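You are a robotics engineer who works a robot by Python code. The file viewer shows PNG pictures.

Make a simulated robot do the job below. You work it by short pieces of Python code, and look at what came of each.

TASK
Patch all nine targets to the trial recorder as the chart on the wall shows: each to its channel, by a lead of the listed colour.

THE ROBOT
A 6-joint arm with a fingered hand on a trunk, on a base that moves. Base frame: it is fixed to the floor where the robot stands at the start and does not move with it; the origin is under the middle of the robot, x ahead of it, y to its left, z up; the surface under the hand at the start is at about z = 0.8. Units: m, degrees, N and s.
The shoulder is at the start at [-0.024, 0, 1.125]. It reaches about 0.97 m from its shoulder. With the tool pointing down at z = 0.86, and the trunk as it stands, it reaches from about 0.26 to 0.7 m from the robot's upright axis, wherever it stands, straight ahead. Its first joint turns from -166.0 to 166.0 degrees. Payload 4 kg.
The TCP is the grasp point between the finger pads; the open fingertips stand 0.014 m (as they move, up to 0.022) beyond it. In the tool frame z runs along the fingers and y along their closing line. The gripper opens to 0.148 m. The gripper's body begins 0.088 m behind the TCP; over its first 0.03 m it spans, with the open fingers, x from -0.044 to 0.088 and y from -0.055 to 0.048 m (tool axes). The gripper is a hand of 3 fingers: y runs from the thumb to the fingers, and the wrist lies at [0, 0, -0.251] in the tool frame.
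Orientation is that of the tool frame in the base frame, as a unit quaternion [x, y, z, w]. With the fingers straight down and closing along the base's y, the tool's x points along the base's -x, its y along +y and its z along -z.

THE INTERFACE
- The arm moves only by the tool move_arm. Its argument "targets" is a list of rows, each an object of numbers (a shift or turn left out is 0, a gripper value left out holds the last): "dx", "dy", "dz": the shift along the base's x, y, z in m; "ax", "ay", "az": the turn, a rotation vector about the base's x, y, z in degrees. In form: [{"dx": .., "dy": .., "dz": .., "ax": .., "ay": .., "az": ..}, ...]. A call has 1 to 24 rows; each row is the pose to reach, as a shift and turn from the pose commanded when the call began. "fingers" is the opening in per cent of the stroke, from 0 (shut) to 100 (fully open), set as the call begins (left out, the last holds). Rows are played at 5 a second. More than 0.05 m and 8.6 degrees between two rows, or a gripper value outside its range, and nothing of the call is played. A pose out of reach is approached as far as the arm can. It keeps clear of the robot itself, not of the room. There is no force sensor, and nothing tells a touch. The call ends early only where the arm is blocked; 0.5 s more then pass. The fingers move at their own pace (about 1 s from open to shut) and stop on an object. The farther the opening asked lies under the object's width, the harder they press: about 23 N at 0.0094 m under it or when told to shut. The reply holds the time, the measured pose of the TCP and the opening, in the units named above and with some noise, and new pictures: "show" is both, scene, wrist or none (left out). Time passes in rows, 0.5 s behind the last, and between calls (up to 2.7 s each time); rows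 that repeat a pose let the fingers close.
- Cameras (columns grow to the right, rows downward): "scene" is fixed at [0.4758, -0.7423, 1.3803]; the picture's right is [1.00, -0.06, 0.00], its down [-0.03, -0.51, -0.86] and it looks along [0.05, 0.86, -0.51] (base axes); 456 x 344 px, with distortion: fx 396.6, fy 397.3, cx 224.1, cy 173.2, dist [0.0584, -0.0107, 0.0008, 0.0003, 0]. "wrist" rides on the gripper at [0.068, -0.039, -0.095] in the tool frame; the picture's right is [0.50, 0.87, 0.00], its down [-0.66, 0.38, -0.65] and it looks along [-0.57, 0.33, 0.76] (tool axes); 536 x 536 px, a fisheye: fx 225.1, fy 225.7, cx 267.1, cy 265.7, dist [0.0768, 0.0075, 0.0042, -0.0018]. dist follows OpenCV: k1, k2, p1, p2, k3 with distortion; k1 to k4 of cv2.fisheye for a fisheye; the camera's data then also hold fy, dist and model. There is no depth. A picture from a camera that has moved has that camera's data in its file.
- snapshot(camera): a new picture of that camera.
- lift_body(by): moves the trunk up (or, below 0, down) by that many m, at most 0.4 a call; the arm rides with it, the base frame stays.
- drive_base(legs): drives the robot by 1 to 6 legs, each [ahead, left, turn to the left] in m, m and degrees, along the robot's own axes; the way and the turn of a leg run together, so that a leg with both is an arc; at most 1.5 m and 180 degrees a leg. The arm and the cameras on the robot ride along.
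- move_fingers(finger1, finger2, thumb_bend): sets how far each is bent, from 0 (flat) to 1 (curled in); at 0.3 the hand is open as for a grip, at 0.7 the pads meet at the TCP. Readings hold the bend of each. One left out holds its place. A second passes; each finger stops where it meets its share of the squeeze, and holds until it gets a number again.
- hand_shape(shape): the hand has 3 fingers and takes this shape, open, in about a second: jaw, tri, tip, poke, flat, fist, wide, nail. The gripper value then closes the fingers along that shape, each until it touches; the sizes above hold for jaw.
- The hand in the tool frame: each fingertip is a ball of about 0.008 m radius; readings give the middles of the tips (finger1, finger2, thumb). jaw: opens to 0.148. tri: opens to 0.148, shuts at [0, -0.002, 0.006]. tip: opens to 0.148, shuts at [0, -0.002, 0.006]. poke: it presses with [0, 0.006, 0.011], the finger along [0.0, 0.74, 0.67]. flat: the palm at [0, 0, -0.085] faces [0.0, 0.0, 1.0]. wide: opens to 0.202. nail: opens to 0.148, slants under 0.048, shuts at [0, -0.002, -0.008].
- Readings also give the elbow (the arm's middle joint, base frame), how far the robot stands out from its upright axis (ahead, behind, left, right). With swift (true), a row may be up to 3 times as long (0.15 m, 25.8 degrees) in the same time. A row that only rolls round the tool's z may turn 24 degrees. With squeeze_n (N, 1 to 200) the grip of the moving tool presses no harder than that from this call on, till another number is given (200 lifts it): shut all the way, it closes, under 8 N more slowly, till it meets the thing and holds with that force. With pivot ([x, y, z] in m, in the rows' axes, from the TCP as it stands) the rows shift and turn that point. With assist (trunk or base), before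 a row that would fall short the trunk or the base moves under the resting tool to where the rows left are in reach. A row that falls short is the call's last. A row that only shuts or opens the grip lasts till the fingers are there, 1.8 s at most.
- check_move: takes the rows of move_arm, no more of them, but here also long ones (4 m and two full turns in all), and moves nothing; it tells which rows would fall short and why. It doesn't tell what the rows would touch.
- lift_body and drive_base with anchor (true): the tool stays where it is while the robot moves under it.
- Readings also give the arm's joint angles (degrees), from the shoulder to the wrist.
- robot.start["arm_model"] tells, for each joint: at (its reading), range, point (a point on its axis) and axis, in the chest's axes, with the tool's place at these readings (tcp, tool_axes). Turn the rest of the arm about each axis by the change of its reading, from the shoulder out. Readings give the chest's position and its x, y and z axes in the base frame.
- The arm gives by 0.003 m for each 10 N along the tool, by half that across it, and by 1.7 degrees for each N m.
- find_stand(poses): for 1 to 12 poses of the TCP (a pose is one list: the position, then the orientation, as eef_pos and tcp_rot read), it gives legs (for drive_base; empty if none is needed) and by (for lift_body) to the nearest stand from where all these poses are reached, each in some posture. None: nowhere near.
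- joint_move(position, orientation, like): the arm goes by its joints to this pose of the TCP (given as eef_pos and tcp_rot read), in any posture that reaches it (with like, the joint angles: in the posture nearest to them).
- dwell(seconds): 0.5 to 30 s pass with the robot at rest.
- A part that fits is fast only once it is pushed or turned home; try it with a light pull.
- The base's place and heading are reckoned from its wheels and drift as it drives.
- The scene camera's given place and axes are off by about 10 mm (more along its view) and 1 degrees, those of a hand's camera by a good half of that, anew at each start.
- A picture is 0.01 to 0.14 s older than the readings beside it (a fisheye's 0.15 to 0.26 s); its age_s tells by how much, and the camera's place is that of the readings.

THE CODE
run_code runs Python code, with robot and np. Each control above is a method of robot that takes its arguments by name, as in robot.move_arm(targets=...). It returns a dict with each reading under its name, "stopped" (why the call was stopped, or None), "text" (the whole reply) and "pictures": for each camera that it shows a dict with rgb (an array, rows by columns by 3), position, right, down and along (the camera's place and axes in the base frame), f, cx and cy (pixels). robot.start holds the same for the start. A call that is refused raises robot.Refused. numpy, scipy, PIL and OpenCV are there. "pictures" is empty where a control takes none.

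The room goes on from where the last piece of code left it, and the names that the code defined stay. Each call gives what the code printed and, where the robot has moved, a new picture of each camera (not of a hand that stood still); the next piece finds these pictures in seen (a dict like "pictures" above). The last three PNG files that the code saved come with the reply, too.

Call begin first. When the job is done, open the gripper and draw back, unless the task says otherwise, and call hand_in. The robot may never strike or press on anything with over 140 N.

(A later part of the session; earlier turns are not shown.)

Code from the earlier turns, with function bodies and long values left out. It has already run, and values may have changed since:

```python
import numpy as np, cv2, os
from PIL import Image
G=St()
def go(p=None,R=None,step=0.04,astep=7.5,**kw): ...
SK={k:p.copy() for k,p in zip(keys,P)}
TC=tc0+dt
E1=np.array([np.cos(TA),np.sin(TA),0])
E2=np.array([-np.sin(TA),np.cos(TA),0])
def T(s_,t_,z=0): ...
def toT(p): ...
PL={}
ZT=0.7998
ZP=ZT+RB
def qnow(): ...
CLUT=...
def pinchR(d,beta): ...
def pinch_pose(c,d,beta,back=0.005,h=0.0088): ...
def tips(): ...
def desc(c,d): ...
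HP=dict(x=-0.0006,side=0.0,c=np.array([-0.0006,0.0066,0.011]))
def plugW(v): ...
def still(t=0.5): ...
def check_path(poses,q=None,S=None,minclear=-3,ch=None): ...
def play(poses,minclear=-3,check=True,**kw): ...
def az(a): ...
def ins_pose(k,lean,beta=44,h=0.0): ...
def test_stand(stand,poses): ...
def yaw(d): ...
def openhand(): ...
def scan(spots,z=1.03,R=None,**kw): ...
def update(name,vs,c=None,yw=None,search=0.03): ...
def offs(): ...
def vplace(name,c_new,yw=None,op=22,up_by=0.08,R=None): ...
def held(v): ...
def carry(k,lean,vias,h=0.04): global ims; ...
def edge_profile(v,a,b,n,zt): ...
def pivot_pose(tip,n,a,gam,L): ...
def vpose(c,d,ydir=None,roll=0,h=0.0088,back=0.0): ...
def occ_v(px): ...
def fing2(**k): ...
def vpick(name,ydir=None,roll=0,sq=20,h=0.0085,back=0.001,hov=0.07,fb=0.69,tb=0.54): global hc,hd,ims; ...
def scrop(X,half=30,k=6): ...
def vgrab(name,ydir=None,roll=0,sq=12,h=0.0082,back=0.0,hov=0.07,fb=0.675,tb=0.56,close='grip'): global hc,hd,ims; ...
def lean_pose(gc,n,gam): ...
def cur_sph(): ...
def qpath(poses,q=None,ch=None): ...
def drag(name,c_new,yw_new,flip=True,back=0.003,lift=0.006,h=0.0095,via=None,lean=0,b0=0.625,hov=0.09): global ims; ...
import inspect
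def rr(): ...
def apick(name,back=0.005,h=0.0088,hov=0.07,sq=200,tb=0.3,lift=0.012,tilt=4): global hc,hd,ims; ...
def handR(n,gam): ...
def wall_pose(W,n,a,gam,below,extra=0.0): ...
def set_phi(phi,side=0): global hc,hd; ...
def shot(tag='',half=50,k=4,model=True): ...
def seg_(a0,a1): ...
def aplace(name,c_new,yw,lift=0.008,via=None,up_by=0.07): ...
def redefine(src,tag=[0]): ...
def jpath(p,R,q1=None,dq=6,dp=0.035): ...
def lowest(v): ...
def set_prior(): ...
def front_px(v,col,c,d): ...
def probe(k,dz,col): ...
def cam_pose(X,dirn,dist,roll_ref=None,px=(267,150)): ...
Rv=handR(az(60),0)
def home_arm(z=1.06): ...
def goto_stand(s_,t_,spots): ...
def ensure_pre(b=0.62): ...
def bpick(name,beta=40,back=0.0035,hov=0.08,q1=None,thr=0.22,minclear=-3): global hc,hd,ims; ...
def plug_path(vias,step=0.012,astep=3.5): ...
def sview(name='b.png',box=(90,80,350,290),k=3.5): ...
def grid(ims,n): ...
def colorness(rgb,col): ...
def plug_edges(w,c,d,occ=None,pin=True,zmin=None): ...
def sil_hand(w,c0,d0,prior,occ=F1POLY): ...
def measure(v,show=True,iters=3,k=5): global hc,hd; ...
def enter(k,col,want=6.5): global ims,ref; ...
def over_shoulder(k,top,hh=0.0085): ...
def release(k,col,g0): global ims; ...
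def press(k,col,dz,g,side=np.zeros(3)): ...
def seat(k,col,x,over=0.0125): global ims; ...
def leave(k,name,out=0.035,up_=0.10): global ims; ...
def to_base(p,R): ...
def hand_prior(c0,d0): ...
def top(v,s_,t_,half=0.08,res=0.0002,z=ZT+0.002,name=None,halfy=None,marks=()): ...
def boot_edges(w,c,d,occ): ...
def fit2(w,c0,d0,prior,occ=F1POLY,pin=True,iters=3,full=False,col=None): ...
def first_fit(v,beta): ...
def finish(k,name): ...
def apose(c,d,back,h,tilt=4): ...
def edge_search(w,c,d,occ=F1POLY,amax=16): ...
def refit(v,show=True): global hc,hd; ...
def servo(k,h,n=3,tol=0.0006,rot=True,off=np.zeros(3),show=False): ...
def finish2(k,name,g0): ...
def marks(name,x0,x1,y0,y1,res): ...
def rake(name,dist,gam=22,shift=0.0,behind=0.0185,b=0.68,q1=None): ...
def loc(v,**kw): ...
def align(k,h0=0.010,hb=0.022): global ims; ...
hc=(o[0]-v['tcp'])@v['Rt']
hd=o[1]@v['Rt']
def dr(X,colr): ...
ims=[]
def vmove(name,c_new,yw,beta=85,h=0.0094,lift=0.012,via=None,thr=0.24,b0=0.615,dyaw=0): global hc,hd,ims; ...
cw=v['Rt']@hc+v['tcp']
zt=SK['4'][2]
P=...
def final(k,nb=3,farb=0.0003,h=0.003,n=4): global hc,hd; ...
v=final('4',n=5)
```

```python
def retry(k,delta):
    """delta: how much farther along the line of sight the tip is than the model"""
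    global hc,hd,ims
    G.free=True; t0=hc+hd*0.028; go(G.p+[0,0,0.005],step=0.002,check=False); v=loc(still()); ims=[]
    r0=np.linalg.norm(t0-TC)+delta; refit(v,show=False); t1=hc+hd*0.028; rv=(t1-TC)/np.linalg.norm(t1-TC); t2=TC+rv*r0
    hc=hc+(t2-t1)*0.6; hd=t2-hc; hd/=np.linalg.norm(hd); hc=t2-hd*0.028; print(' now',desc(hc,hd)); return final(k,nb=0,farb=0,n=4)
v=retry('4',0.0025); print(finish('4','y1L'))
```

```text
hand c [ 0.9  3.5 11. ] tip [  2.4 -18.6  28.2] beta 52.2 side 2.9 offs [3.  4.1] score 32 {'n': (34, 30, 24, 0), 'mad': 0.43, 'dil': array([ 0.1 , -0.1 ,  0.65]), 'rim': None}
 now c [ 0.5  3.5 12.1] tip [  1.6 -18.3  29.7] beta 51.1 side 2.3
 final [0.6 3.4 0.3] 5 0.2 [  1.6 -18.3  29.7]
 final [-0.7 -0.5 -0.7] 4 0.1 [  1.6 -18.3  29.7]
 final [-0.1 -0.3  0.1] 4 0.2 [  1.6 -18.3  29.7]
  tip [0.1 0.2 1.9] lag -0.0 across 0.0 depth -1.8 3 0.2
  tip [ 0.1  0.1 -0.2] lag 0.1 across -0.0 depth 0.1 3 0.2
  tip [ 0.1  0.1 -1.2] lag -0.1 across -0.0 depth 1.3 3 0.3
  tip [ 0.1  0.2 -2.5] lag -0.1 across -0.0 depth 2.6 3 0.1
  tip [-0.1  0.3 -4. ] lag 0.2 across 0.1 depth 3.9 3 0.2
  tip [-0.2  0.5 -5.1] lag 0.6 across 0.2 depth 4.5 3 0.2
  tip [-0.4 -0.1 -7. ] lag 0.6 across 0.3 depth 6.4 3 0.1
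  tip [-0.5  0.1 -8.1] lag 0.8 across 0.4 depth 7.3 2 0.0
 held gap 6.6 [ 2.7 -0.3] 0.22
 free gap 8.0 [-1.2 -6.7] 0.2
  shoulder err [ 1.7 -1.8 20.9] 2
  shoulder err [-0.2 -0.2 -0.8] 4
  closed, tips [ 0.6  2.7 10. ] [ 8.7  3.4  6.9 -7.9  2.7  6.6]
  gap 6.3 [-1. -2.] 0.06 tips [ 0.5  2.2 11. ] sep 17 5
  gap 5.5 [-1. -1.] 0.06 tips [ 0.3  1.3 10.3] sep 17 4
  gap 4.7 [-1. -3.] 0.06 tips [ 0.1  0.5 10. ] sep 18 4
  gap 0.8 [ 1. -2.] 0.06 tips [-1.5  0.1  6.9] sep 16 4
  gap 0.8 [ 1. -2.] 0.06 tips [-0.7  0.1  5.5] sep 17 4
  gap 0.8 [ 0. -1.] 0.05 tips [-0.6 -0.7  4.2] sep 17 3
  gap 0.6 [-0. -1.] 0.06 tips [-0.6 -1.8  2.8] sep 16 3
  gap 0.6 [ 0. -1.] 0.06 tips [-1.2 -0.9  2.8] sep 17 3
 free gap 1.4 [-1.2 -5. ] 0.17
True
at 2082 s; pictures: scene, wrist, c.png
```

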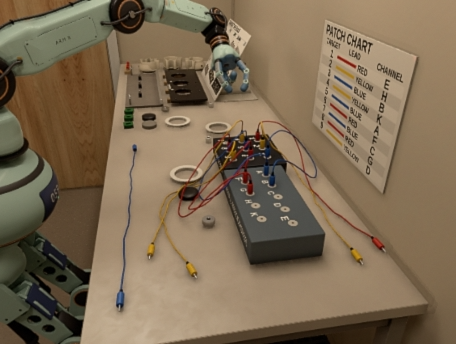

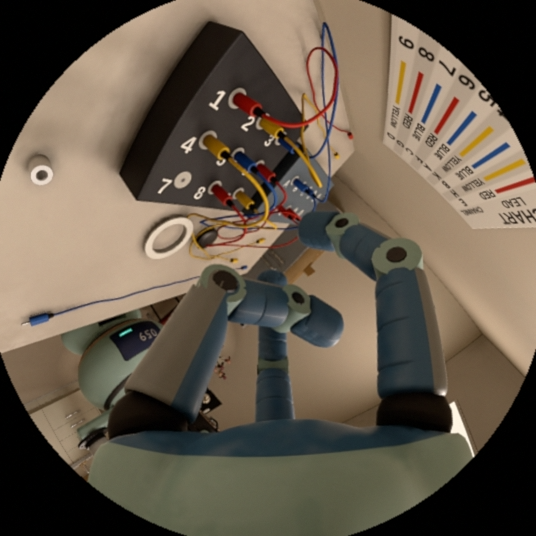

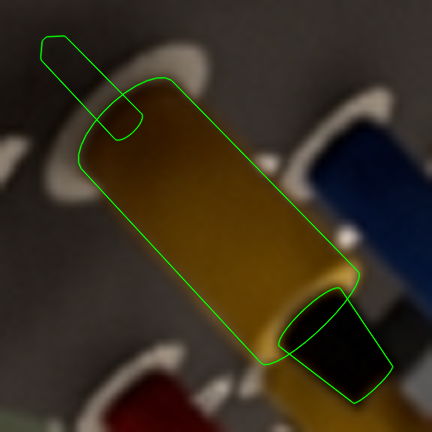

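```python
go(G.p+[0,0,0.03]); play(jpath(T(0.42,0.38,1.02),Rv)); go(T(0.37,0.37,0.98)); v=still(); update('b1L',[v],search=0.03)
play(jpath(T(0.38,0.40,0.97),pinchR(az(90),70)))
v=bpick('b1L',44); Image.open('a.png').save('b.png')
if offs()[0]<4.0 and abs(HP['side'])<5:
    zt=SK['7'][2]
    P=plug_path([(T(0.32,0.44,ZT+0.06),15,90),(T(0.35,0.47,ZT+0.13),35,92),(T(0.46,0.42,ZT+0.16),75,96),(T(0.56,0.36,ZT+0.14),90,100),(T(0.59,0.32,zt+0.04),90,101),(SK['7']+[0,0,0.025],90,102)]); print(check_path(P)); play(P)
    v=align('7')
```

```text
b1L [0.2688 0.437 ] st [0.3194 0.4015] 99.7 0.09
 approach 2 [ 0.8 -0.4  0. ] [ 0.11 -0.02]
 down 3.4:0.01 2.8:0.02 1.5:0.04 0.8:0.25 0.0:0.53
 before closing x -0.6 [ 15.6   9.5   6.5 -16.4   8.6   6.1]
 closed c [ 1.9  5.2 11.3] tip [  6.6 -14.   31.1] beta 44.2 side 9.7 [14.8  6.5  8.5 -9.4  3.9  6.6] offs (np.float64(2.6), np.float64(2.5)) 0.23
 hand c [ 1.4  4.1 10.9] tip [  2.2 -16.2  30.2] beta 46.6 side 1.5 offs [4.2 2.3] score 36 {'n': (36, 32, 22, 0), 'mad': 0.08, 'dil': array([0.41, 0.04, 0.69]), 'rim': None}
 tips [ 12.8   3.5   7.8 -11.2   2.4   4.8]
at 2114 s; pictures: scene, wrist, a.png, b.png
```

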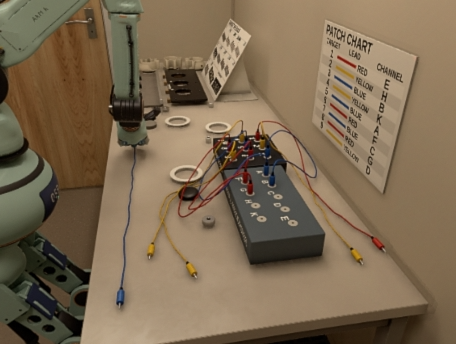

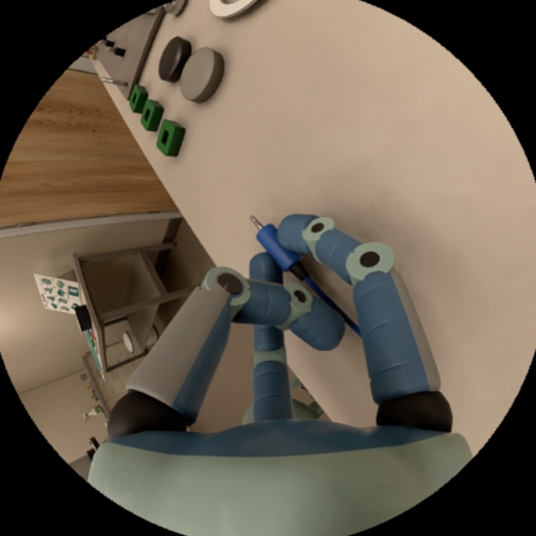

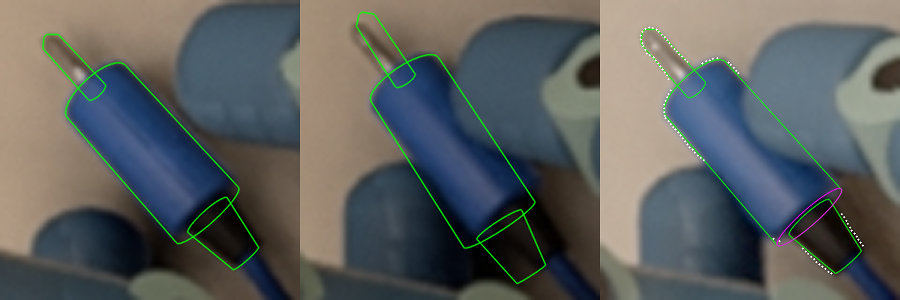

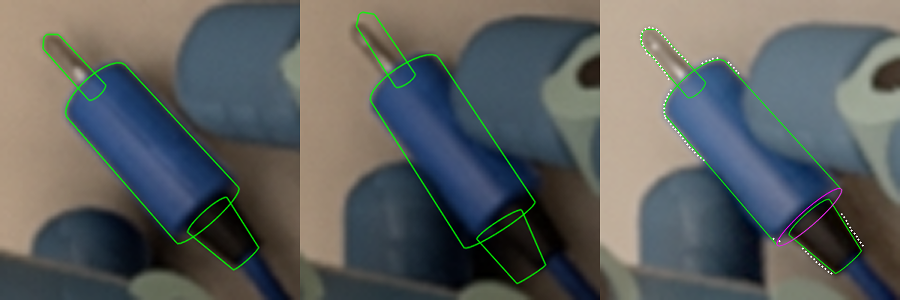

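```python
def slide_repick(name,dv,beta=44):
    go(G.p+dv*0.15-[0,0,0.008],step=0.005); go(G.p+dv*0.85,step=0.006)
    go(G.p+[0,0,-0.007],step=0.003,check=False); v=still(); cw=v['Rt']@hc+v['tcp']
    fing2(finger1=0.64,finger2=0.64); go(G.p+[0,0,0.004],check=False); fing2(finger1=0.62,finger2=0.62); go(G.p+[0,0,0.02]); v=still(2); PL[name]=(np.r_[cw[:2],ZP],PL[name][1])
    return bpick(name,beta,hov=0)
v=slide_repick('b1L',E1*0.025+E2*0.08)
if offs()[0]<4.0 and abs(HP['side'])<5:
    zt=SK['7'][2]
    P=plug_path([(T(0.35,0.48,ZT+0.06),15,90),(T(0.38,0.46,ZT+0.13),35,92),(T(0.47,0.41,ZT+0.16),75,96),(T(0.56,0.36,ZT+0.14),90,100),(T(0.59,0.32,zt+0.04),90,101),(SK['7']+[0,0,0.025],90,102)]); print(check_path(P)); play(P)
    v=align('7')
```

```text
approach 2 [ 0.8 -0.5 -0.5] [ 0.11 -0.02]
 down 2.8:0.04 1.5:0.01 0.7:0.10 -0.2:2.22
 before closing x 0.6 [ 16.4   9.1   5.7 -15.2   9.3   5.4]
 closed c [-0.4  6.3 11.9] tip [  2.2 -13.1  31.9] beta 44.0 side 5.3 [ 12.8   7.3   7.5 -13.3   7.1   8.1] offs (np.float64(2.2), np.float64(3.6)) 0.12
 hand c [ 0.8  3.1 10.7] tip [  1.3 -17.2  30. ] beta 46.6 side 0.9 offs [2.  2.6] score 37 {'n': (38, 32, 22, 0), 'mad': 0.07, 'dil': array([0.39, 0.03, 0.67]), 'rim': None}
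 tips [ 11.4   4.1   7.1 -12.    3.1   7.9]
(array([-31.7482,  53.6226,  70.8213, -48.2058,  76.958 , 133.398 ]), (31, 'P4', 9, 43))
 hand c [ 0.9  2.9 10.9] tip [  2.  -18.7  28.6] beta 50.7 side 2.3 offs [2.2 2.7] score 30 {'n': (25, 30, 25, 0), 'mad': 0.21, 'dil': array([-0.14, -0.28,  0.75]), 'rim': None}
 servo [ 0.9 -0.9 -3. ] tilt 4.1 8 0.2 tip [  2.1 -18.6  28.6] (24, 33, 25, 0) 0.2
 servo [ 0.8 -1.4  0.3] tilt 1.6 7 0.2 tip [  2.7 -19.1  28.1] (22, 21, 26, 0) 0.3
 bias 4 [ 0.2 -2.1  0.4] [0. 0. 0.]
 servo [  0.8  -1.6 -11.7] tilt 2.2 7 0.2 tip [  2.8 -19.2  27.9] (26, 22, 26, 0) 0.27
 servo [ 0.9  5.1 -0.3] tilt 8.0 6 0.2 tip [  0.7 -16.9  31. ] (30, 29, 22, 0) 0.15
 final [ 0.8  4.9 -7.4] 6 0.2 [  0.6 -16.8  31. ]
 final [-0.4 -1.   0.2] 4 0.2 [  1.3 -17.4  30. ]
 final [-0.5 -1.5  0.1] 4 0.3 [  1.6 -17.7  29.6]
 final [-0.4  0.3  0. ] 4 0.2 [  1.6 -17.7  29.6]
 final [0.6 0.3 0.1] 4 0.2 [  1.6 -17.7  29.6]
 final [-0.1 -0.4 -0. ] 4 0.2 [  1.6 -17.7  29.6]
at 2161 s; pictures: scene, wrist, a.png
```

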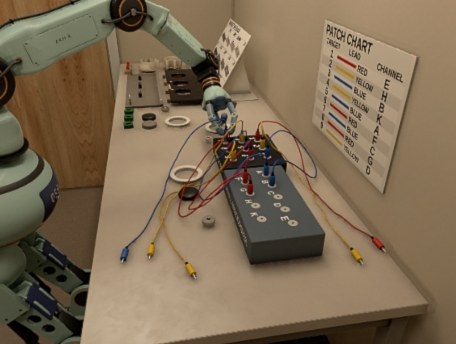

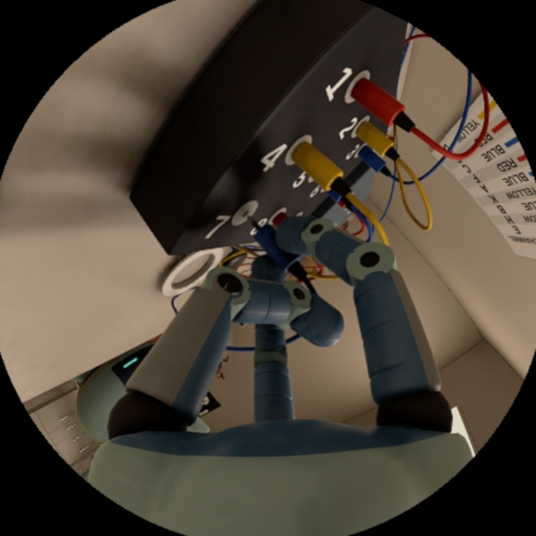

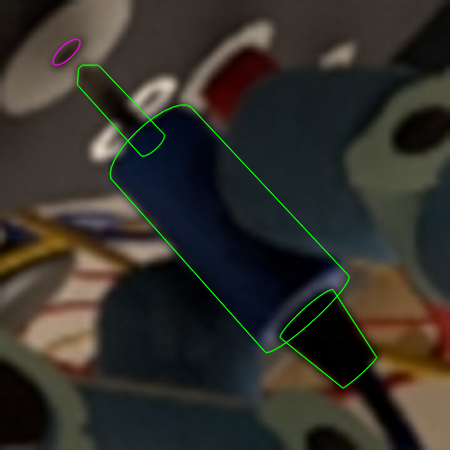

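```python
HP['ss']=0.4; redefine(inspect.getsource(bpick).replace("HP['ss']=1.5;","HP['ss']=0.4;"))
go(G.p+[0,0,0.004],check=False); v=servo('7',0.007,n=1,tol=0.0002); v=final('7',n=5); print(finish('7','b1L'))
```

```text
servo [0.1 0.6 0.3] tilt 5.7 5 0.5 tip [  1.3 -17.5  30.2] (21, 32, 22, 0) 0.25
 servo [ 0.4 -0.4 -0.2] tilt 0.6 6 0.1 tip [  1.3 -17.2  30.2] (16, 32, 22, 0) 0.2
 final [ 0.4 -0.6 -4.3] 6 0.1 [  1.2 -17.   30.1]
 final [-0.7  0.1 -0.4] 6 0.2 [  1.3 -17.3  29.8]
 final [0.3 0.2 0.9] 5 0.2 [  1.4 -17.4  29.9]
  tip [-0.3 -0.5  1.1] lag -0.1 across 0.0 depth -1.0 5 0.2
  tip [-0.2 -0.7 -0. ] lag 0.0 across 0.0 depth -0.0 4 0.3
  tip [-0.1 -0.7 -1.9] lag -0.0 across 0.1 depth 1.9 4 0.3
  tip [-0.3 -0.2 -2.8] lag 0.3 across 0.1 depth 2.5 5 0.2
  tip [-0.3 -0.3 -4.2] lag 0.9 across 0.4 depth 3.3 4 0.3
  tip [-0.6  0.1 -5.1] lag 1.3 across 0.6 depth 3.8 4 0.3
  tip [-0.4  0.1 -6.8] lag 1.2 across 0.5 depth 5.6 4 0.2
  tip [-0.6  0.5 -7.7] lag 1.6 across 0.6 depth 6.1 4 0.2
  tip [-0.3  0.6 -9.1] lag 2.4 across 0.4 depth 6.7 4 0.3
 held gap 6.3 [1.4 2.5] 0.15
 free gap 6.5 [0.9 2.5] 0.16
  shoulder err [ 1.6 -2.3 21.9] 4
  shoulder err [ 0.2 -0.6 -0.3] 5
  closed, tips [-0.3  1.6  9.9] [ 9.2  2.8  5.7 -7.8  2.8  5.8]
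  gap 5.9 [-0. -0.] 0.08 tips [-0.5  0.7  9.9] sep 16 5
  gap 5.2 [-2. -1.] 0.08 tips [ 0.8 -0.1  9.8] sep 17 5
  gap 4.6 [-2. -1.] 0.08 tips [ 0.8 -1.7  8.9] sep 18 5
  gap 2.6 [-2. -1.] 0.07 tips [ 0.7 -2.3  8.3] sep 18 5
  gap 1.1 [-1. -0.] 0.07 tips [ 0.4 -1.4  7.8] sep 18 5
  gap 0.9 [ 0. -0.] 0.07 tips [-0.4 -0.6  4.5] sep 17 5
  gap 1.0 [ 0. -1.] 0.07 tips [-0.1 -1.1  3.5] sep 18 5
 free gap 0.5 [0.1 2.2] 0.13
True
at 2196 s; pictures: scene, wrist, c.png
```

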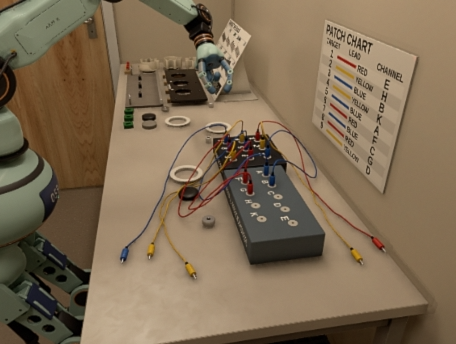

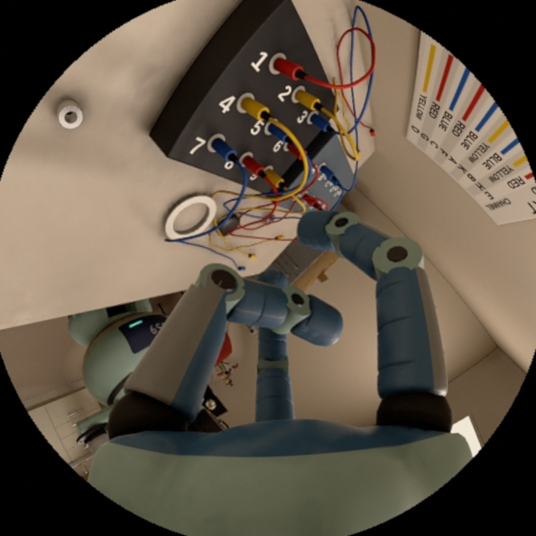

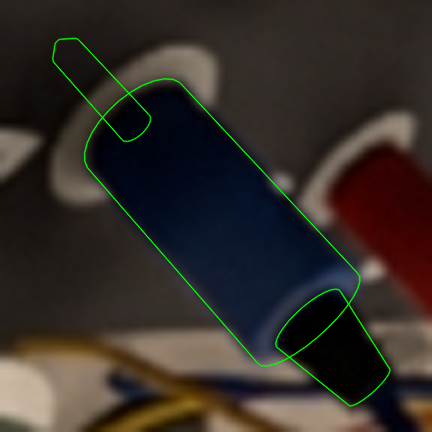

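```python
go(G.p+[0,0,0.05]); play(jpath(T(0.50,0.38,1.08),Rv))
v=goto_stand(0.055,-0.06,[(0.53,-0.12),(0.56,-0.10)])
openhand(); vs=scan([(0.44,-0.14),(0.44,0.04),(0.46,0.2)],z=1.08,R=Rv)
update('b1R',vs,c=T(0.295,-0.125),yw=-95,search=0.04); update('y1R',vs,c=T(0.355,-0.115),yw=-85,search=0.03); update('y2R',vs,c=T(0.435,-0.18),yw=-70,search=0.03)
a=top(vs[0],0.47,-0.09,0.2,0.0007,halfy=0.23); b=top(vs[1],0.47,0.12,0.22,0.0007,halfy=0.23,marks=[(np.r_[c_,ZT],r_) for c_,r_,h_ in CLUT[:3]]); Image.fromarray(np.hstack([b,a])).save('a.png')
```

```text
drove None [ 0.0555 -0.0578 -0.    ] 0.16827204070850765 [0.0123, -0.0626, 1.1316]
loc Kkh [-3.1 -5.9 -2.4] [ 0.45 -0.43 -0.49] 0.06
too few marks
loc KkHh [ 0.3 -4.1 -0. ] [-0.02  0.05  0.05] 0.06
W [-4.9  3.5 -0.1] 0.21
b1R [ 0.3121 -0.075 ] st [ 0.3008 -0.112 ] -92.0 0.09
y1R [ 0.3673 -0.0657] st [ 0.3567 -0.1094] -92.0 0.12
y2R [ 0.4524 -0.1306] st [ 0.4334 -0.1841] -66.8 0.12
at 2218 s; pictures: scene, wrist, a.png
```

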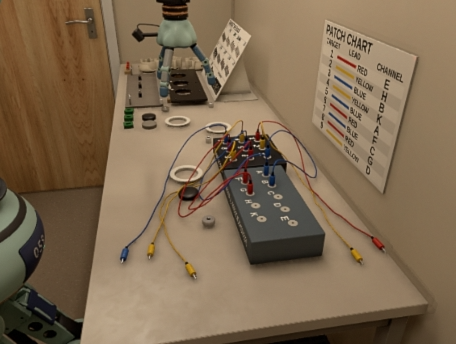

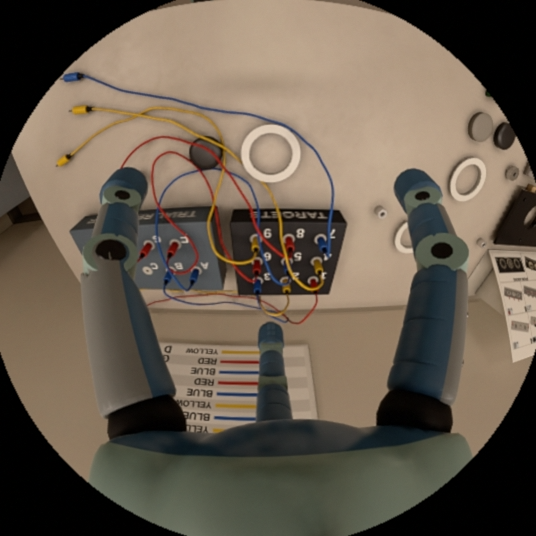

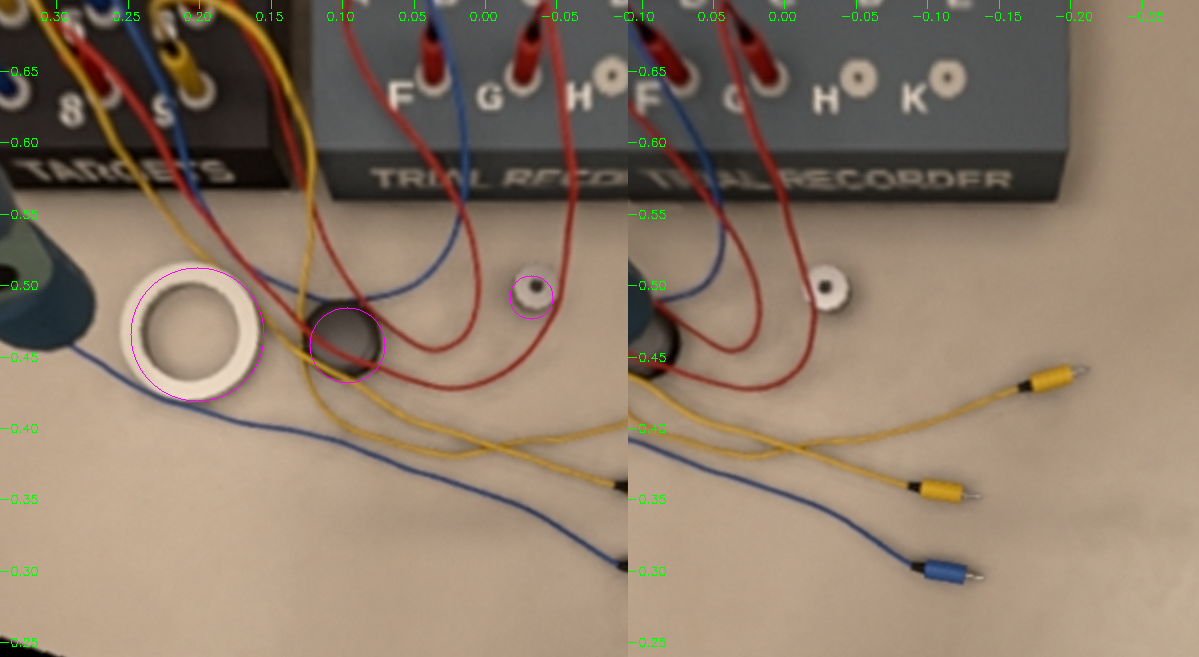

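```python
r=robot.snapshot(camera='scene'); Image.fromarray(r['pictures']['scene']['rgb']).resize((912,688)).save('s.png')
r=robot.snapshot(camera='wrist'); Image.fromarray(r['pictures']['wrist']['rgb']).resize((1000,1000)).save('w.png')
```

```text
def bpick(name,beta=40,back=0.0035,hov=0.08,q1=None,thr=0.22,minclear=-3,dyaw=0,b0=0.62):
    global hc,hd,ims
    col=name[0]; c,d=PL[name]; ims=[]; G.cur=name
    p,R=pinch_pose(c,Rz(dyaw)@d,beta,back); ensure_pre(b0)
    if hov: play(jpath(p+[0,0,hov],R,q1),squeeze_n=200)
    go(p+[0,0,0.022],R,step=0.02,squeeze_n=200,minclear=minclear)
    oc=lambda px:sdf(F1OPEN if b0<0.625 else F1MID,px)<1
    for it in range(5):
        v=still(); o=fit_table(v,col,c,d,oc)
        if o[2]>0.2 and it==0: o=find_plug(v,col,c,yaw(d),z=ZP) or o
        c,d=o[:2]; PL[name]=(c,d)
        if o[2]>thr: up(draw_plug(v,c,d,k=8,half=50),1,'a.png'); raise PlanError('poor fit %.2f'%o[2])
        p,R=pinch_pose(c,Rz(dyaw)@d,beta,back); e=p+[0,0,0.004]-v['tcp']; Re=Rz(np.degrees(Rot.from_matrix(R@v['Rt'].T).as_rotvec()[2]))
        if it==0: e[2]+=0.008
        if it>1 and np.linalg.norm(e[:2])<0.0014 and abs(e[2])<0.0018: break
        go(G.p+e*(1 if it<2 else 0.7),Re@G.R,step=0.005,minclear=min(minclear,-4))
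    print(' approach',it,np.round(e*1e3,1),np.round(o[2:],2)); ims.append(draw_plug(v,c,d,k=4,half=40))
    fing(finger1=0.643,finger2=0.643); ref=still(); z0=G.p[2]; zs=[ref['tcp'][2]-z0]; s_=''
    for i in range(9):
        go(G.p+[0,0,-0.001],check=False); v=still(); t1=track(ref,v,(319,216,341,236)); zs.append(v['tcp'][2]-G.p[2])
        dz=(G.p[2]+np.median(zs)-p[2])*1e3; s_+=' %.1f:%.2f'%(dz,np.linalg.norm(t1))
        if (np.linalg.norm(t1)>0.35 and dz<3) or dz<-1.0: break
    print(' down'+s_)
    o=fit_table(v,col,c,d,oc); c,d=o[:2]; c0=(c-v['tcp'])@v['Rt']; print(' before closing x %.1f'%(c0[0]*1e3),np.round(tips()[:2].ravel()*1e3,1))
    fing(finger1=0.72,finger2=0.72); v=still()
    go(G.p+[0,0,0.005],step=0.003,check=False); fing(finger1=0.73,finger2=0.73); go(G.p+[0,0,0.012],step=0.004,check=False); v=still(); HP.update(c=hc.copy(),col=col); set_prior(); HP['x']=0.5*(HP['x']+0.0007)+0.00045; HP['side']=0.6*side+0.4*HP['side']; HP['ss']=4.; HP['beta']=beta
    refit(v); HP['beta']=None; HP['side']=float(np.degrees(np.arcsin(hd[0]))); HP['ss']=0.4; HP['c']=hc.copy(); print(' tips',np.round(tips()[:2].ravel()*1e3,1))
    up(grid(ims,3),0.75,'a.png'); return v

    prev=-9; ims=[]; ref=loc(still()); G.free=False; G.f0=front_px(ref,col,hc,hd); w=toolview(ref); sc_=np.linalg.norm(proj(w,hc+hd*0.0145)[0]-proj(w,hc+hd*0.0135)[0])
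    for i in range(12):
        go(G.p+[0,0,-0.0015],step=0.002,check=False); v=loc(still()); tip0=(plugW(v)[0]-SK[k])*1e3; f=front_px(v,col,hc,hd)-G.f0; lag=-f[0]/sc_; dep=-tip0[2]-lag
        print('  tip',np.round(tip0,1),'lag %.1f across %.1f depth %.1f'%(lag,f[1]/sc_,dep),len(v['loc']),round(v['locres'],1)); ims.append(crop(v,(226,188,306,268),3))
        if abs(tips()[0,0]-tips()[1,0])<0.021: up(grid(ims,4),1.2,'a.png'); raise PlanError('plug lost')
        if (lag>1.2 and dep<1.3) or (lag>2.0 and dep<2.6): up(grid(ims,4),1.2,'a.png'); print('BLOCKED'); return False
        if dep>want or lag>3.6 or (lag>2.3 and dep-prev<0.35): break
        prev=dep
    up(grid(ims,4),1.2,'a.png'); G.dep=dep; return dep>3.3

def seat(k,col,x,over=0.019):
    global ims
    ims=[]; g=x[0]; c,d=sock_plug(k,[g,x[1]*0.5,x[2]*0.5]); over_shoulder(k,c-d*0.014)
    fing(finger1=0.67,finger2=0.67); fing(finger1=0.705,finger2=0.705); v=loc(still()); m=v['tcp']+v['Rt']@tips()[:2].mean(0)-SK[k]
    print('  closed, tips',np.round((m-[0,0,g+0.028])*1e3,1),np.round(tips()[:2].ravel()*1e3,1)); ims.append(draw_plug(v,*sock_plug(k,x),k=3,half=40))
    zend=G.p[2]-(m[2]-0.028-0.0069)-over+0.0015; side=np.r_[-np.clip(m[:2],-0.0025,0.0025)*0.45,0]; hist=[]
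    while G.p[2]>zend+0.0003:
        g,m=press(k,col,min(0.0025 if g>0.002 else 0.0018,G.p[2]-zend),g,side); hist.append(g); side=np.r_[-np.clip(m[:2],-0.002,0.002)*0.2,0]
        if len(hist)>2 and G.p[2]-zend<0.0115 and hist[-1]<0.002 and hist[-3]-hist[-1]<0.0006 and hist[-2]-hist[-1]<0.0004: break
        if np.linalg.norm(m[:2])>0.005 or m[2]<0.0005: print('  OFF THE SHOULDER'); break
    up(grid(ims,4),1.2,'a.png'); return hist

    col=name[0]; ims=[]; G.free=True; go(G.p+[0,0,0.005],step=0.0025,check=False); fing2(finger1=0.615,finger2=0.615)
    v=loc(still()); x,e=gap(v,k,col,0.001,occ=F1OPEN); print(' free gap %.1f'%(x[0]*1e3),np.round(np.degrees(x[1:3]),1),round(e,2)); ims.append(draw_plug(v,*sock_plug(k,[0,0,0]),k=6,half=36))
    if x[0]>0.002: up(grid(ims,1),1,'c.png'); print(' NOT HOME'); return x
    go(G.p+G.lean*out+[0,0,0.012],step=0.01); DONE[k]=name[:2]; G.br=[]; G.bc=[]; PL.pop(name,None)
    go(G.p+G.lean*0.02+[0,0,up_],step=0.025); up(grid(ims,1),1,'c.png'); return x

at 2218 s; pictures: s.png, w.png
```

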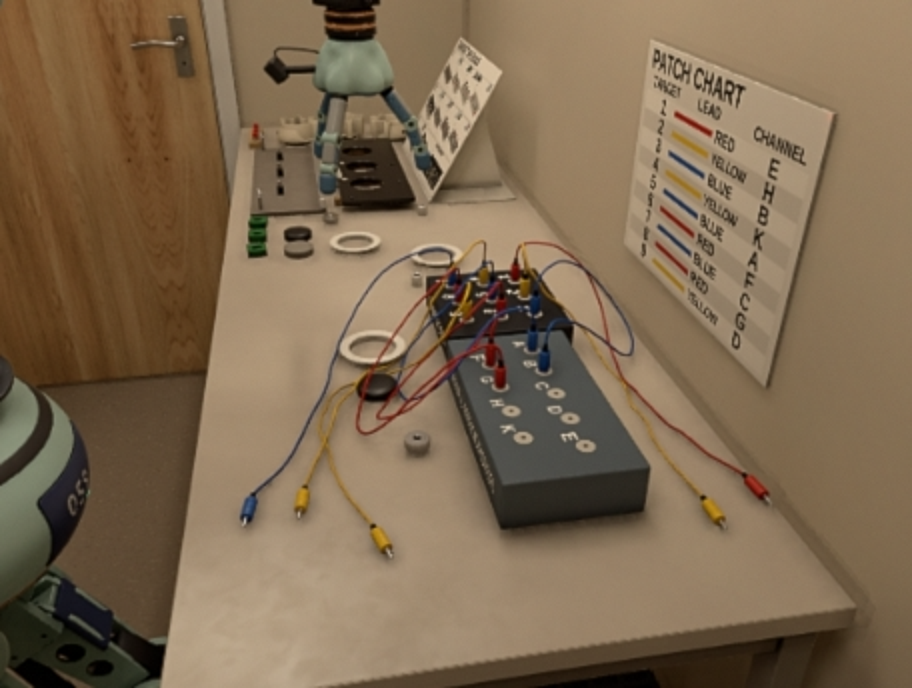

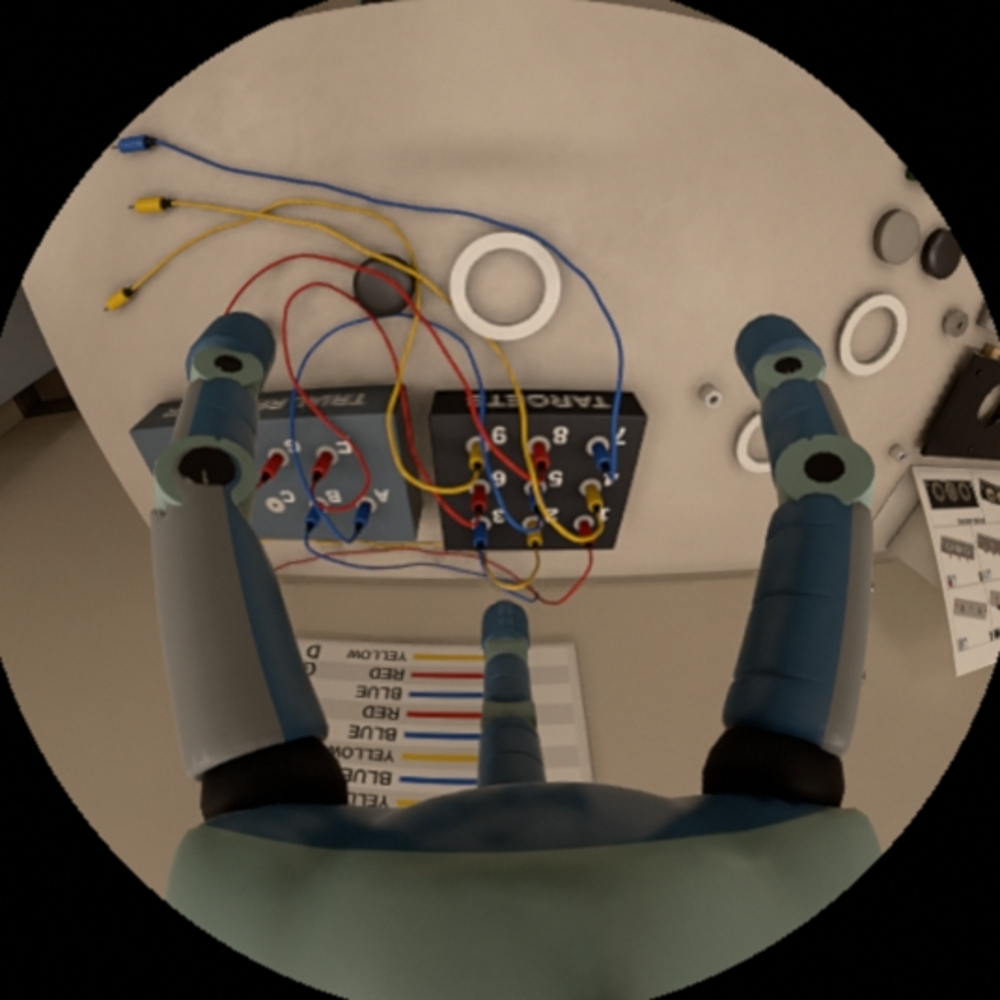

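```python
for k in '7492CDHKE1': print(k,np.round(toT(SK[k]),3))
print(np.round(qnow()))
poses={}
for n in ['b1R','y1R','y2R']: poses[n]=pinch_pose(*PL[n],44,0.0035)
for k,l in [('C',-85),('C',-75),('H',-95),('K',-95),('D',-60),('E',-60)]: poses[k+str(l)]=ins_pose(k,az(l))
test_stand((0.055,-0.06),poses)
```

```text
7 [0.598 0.289 0.854]
4 [0.648 0.289 0.854]
9 [0.598 0.177 0.854]
2 [0.698 0.233 0.854]
C [ 0.66  -0.043  0.864]
D [ 0.66  -0.094  0.864]
H [ 0.598 -0.068  0.864]
K [ 0.598 -0.12   0.864]
E [ 0.66  -0.146  0.864]
1 [0.698 0.289 0.854]
[-33.  16.  95.  -4.  62. -25.]
   b1R [-23.  43. 134. -63.  47.   6.]  b1R (3, 19)
   y1R [-20.  44. 125. -59.  50.  -4.]  y1R (3, 19)
   y2R [ -8.  43. 129. -97.  47.  -2.]  y2R (3, 9)
   C-85 [  14.   60.   57.   44.   78. -128.]  rec (23, 9)
   C-75 [  13.   67.   43.   39.   89. -129.]  rec (23, 9)
   H-95 [  19.   48.   84.   51.   66. -136.]  rec (23, 9)
   K-95 [  23.   51.   79.   48.   70. -137.]  rec (23, 9)
   D-60 [  15.   86.    3.   33.  115. -130.] e0.027 rec (23, 9)
   E-60 [  19.   85.    3.   31.  115. -134.] e0.038 rec (23, 9)
at 2218 s; pictures: none, as the robot has not moved
```

```python
ensure_pre(0.62)
play(jpath(T(0.36,-0.08,0.99),pinchR(az(-95),70)))
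v=bpick('b1R',44); print(offs(),HP)
```

```text
approach 2 [-1.1  0.7  0.9] [ 0.12 -0.09]
 down 2.7:0.00 1.6:0.02 1.0:0.03 0.3:2.17
 before closing x -0.1 [ 16.4   9.8   4.9 -14.7  10.5   5.9]
 closed c [-1.4  4.3 13.8] tip [  1.7 -15.   33.9] beta 43.8 side 6.4 [ 11.    2.9   6.4 -14.    4.    9.8] offs (np.float64(4.6), np.float64(3.6)) 0.28
 hand c [ 0.   3.4 10.5] tip [  0.6 -16.5  30.2] beta 45.3 side 1.3 offs [1.8 1.3] score 23 {'n': (36, 31, 22, 0), 'mad': 0.1, 'dil': array([0.4 , 0.04, 0.62]), 'rim': None}
 tips [ 10.3   1.9   6.8 -14.    4.    9.8]
(np.float64(1.8), np.float64(1.3)) {'x': -0.000125, 'side': 1.2534415634004106, 'c': array([0.    , 0.0034, 0.0105]), 'ss': 0.4, 'col': 'b', 'm': array([-0.0019,  0.0029,  0.0083]), 'beta': None}
at 2242 s; pictures: scene, wrist, a.png
```

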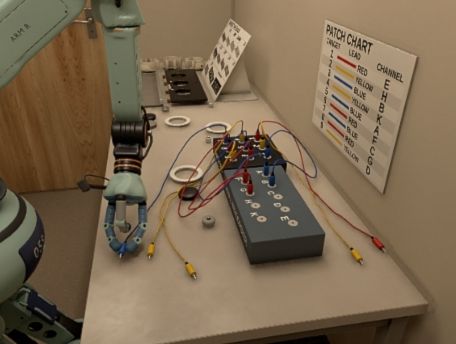

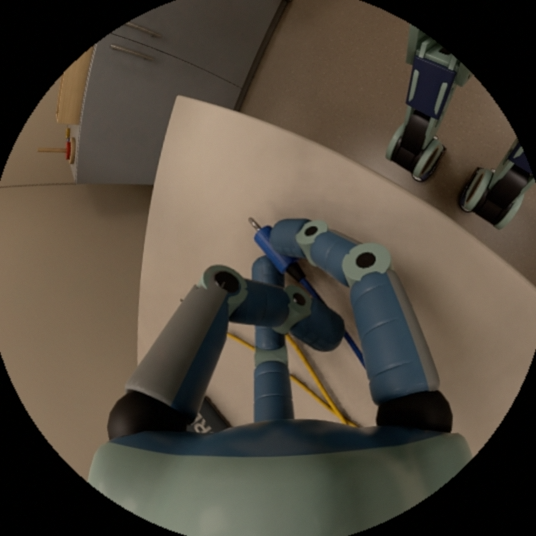

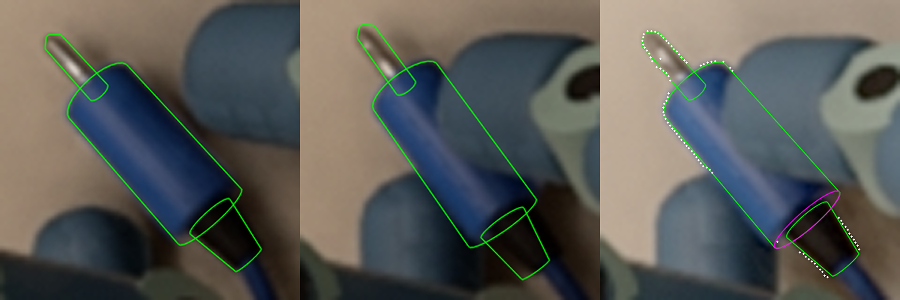

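```python
P=plug_path([(T(.31,-.125,ZT+.07),15,-97),(T(.33,-.11,ZT+.16),45,-95),(T(.38,-.10,ZT+.24),60,-95)]); print(len(P),check_path(P)); play(P); v=still(); print(np.round(tips()[:2].ravel()*1e3,1))
r=robot.snapshot(camera='scene'); Image.fromarray(r['pictures']['scene']['rgb']).resize((912,688),Image.BICUBIC).save('s.png')
```

```text
23 (array([  17.0361,   -3.9931,  124.9523,   21.0698,   56.0813, -115.1103]), (35, 'y1R', 16, 0))
[ 10.3   1.9   6.8 -14.    4.    9.8]
at 2247 s; pictures: scene, wrist, s.png
```

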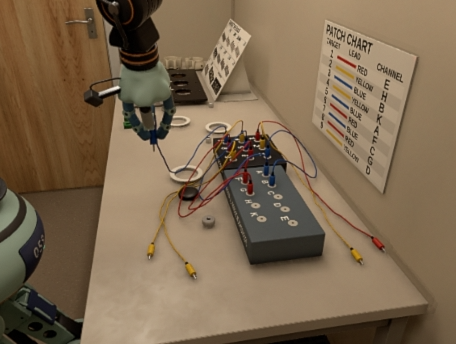

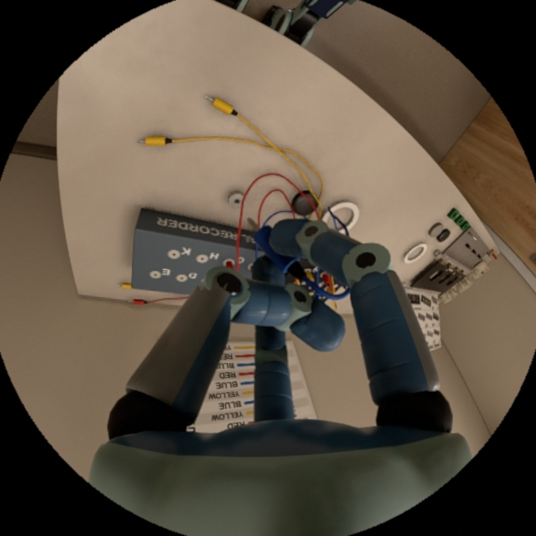

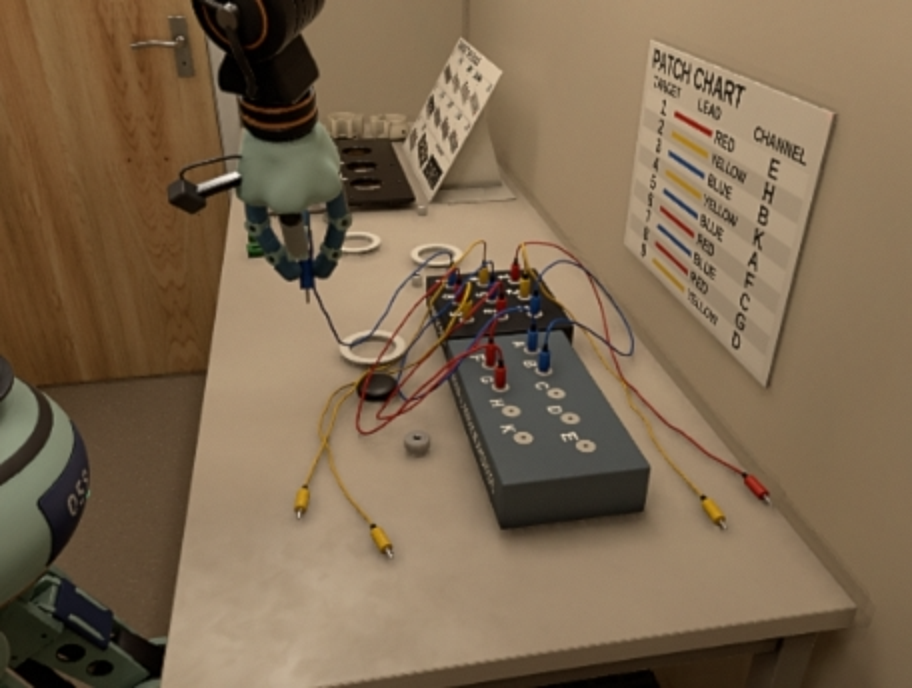

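```python
zt=SK['C'][2]
P=plug_path([(T(.50,-.115,ZT+.25),75,-92),(T(.62,-.11,ZT+.21),90,-88),(T(.665,-.075,zt+.06),90,-85),(SK['C']+[0,0,.025],90,-85)]); print(len(P),check_path(P)); play(P); print(np.round(tips()[:2].ravel()*1e3,1))
v=align('C')
```

```text
35 (array([  14.7894,   57.0148,   58.8403,   45.2466,   79.3951, -128.32  ]), (43, 'PB', 19, 34))
[  9.    1.7   5.9 -14.8   5.5   7.7]
 hand c [-0.1  3.7 11.4] tip [  0.3 -18.   29.2] beta 50.7 side 0.8 offs [3.6 2.9] score 19 {'n': (33, 33, 26, 0), 'mad': 0.28, 'dil': array([ 0.27, -0.4 ,  0.54]), 'rim': None}
 servo [ 0.5  5.2 -2.6] tilt 5.8 12 0.3 tip [  0.4 -18.1  29.1] (31, 33, 26, 0) 0.21
 servo [-0.7 -0.1  0. ] tilt 0.6 10 0.7 tip [  0.3 -18.   29.2] (26, 34, 26, 0) 0.21
 bias 0 None None
 servo [ -0.7  -0.2 -12. ] tilt 0.8 10 0.8 tip [  0.3 -18.1  29.2] (28, 34, 26, 0) 0.19
 servo [ 0.2 -0.4  0.1] tilt 0.0 9 0.4 tip [  0.2 -18.   29.2] (33, 34, 24, 0) 0.19
 final [ 0.2 -0.2 -7. ] 9 0.4 [  0.2 -18.   29.2]
 final [ 0.3  0.1 -0.2] 10 0.4 [  0.3 -18.1  29.1]
 final [-0.7  0.3 -0.2] 9 0.4 [  0.4 -18.1  29. ]
 final [ 0.3  0.3 -0.3] 10 0.4 [  0.4 -18.1  29. ]
at 2265 s; pictures: scene, wrist, a.png
```

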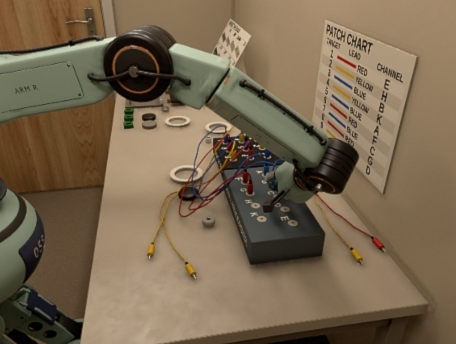

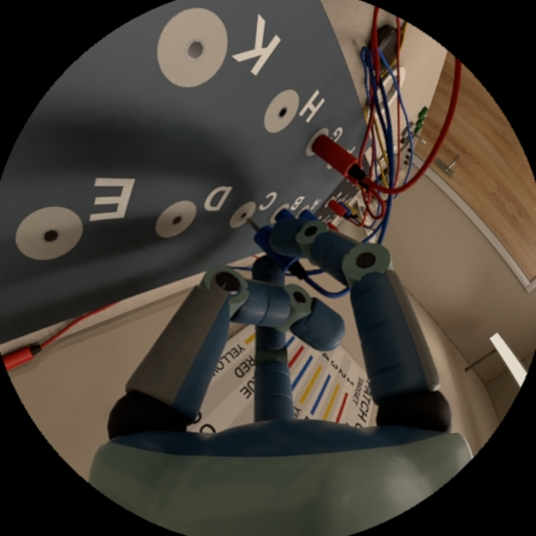

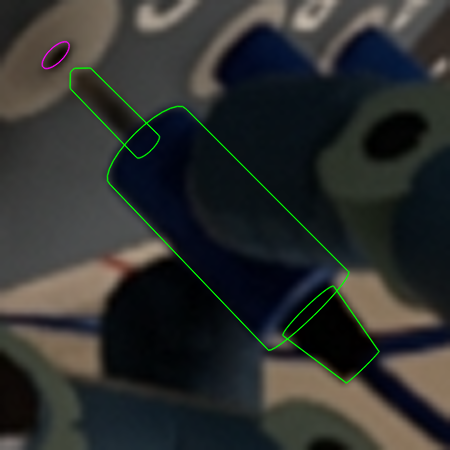

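```python
print(finish('C','b1R'))
```

```text
tip [-0.2  0.   1.6] lag -0.0 across 0.0 depth -1.6 9 0.2
  tip [-0.3 -0.1  0.5] lag 0.5 across 0.1 depth -1.0 9 0.3
  tip [-0.2 -0.6 -0.4] lag 1.4 across 0.3 depth -1.1 9 0.2
BLOCKED
entry not sure
False
at 2269 s; pictures: scene, wrist, a.png
```

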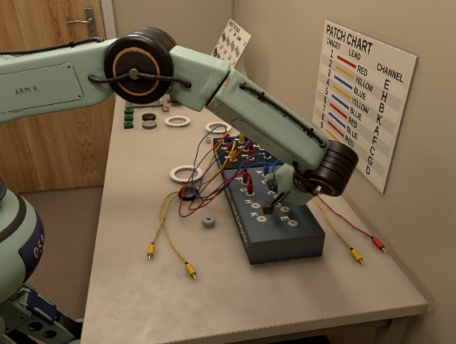

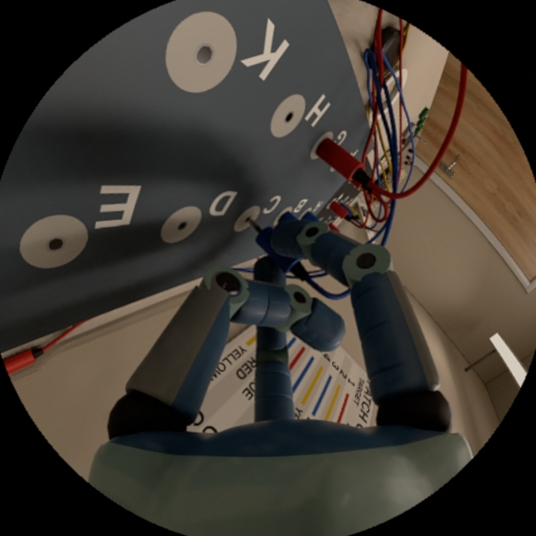

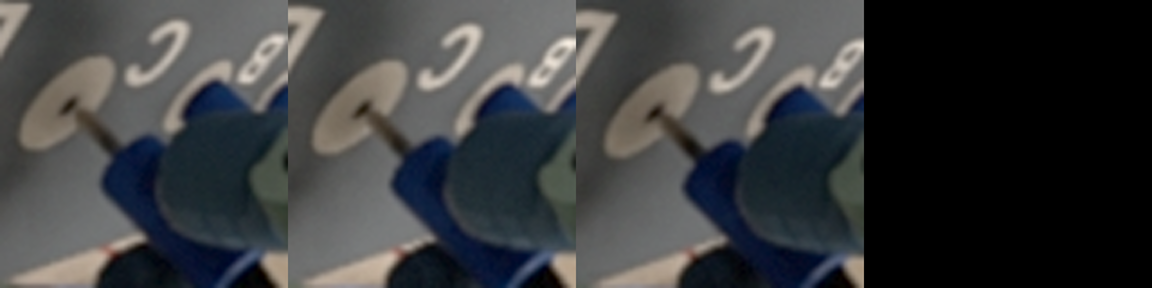

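```python
v=retry('C',0.0024); print(finish('C','b1R'))
```

```text
hand c [-0.   4.4 11.4] tip [  0.5 -17.4  29.1] beta 50.9 side 1.0 offs [3.4 1.9] score 20 {'n': (37, 34, 23, 0), 'mad': 0.14, 'dil': array([ 0.25, -0.29,  0.61]), 'rim': None}
 now c [-0.7  4.3 12.8] tip [ -0.5 -17.   31. ] beta 49.4 side 0.2
 final [-0.1 -2.8  0.2] 10 0.4 [ -0.5 -17.   31. ]
 final [0.1 0.3 0.2] 10 0.4 [ -0.5 -17.   31. ]
  tip [-0.1 -0.2  1.8] lag 0.0 across 0.0 depth -1.8 9 0.3
  tip [ 0.  -0.2 -0.2] lag 0.0 across 0.0 depth 0.2 9 0.3
  tip [-0.  -0.3 -1.2] lag 0.0 across 0.0 depth 1.2 9 0.2
  tip [-0.1 -0.4 -2.5] lag 0.1 across -0.1 depth 2.4 9 0.3
  tip [-0.1  0.  -3.6] lag 0.2 across -0.2 depth 3.3 8 0.2
  tip [-0.1 -0.3 -4.6] lag 0.6 across -0.1 depth 4.0 9 0.3
  tip [-0.1 -0.3 -6.4] lag 0.6 across -0.0 depth 5.7 9 0.3
  tip [-0.1 -0.2 -7.6] lag 0.6 across -0.1 depth 6.9 9 0.4
 held gap 7.0 [-1.1  0.8] 0.35
 free gap 7.1 [ 0.7 -0.6] 0.16
  shoulder err [-0.2  6.1 20. ] 8
  shoulder err [-0.1  0.   0.2] 8
  closed, tips [-0.5 -0.5  9.2] [ 8.9  3.   7.8 -8.3  3.3  6.4]
  gap 6.8 [-0.  1.] 0.06 tips [-0.4 -0.6  9.1] sep 16 9
  gap 5.6 [1. 1.] 0.06 tips [-0.4 -0.3  8.9] sep 16 7
  gap 4.9 [1. 1.] 0.06 tips [-0.5  0.6  8.4] sep 16 8
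  gap 4.2 [-2.  3.] 0.06 tips [1.1 0.6 5. ] sep 17 7
  gap 2.9 [0. 1.] 0.05 tips [0.1 1.9 4.8] sep 18 6
  gap 1.8 [-1.  2.] 0.05 tips [0.2 1.7 4.2] sep 18 8
  gap 1.2 [-1.  1.] 0.05 tips [0.3 1.4 4. ] sep 18 8
  gap 1.2 [-1.  2.] 0.06 tips [0.5 1.7 4.2] sep 18 8
  gap 1.0 [-2.  2.] 0.05 tips [0.8 2.  3.2] sep 17 8
 free gap 0.3 [-3.2 -6.8] 0.1
True
at 2304 s; pictures: scene, wrist, c.png
```

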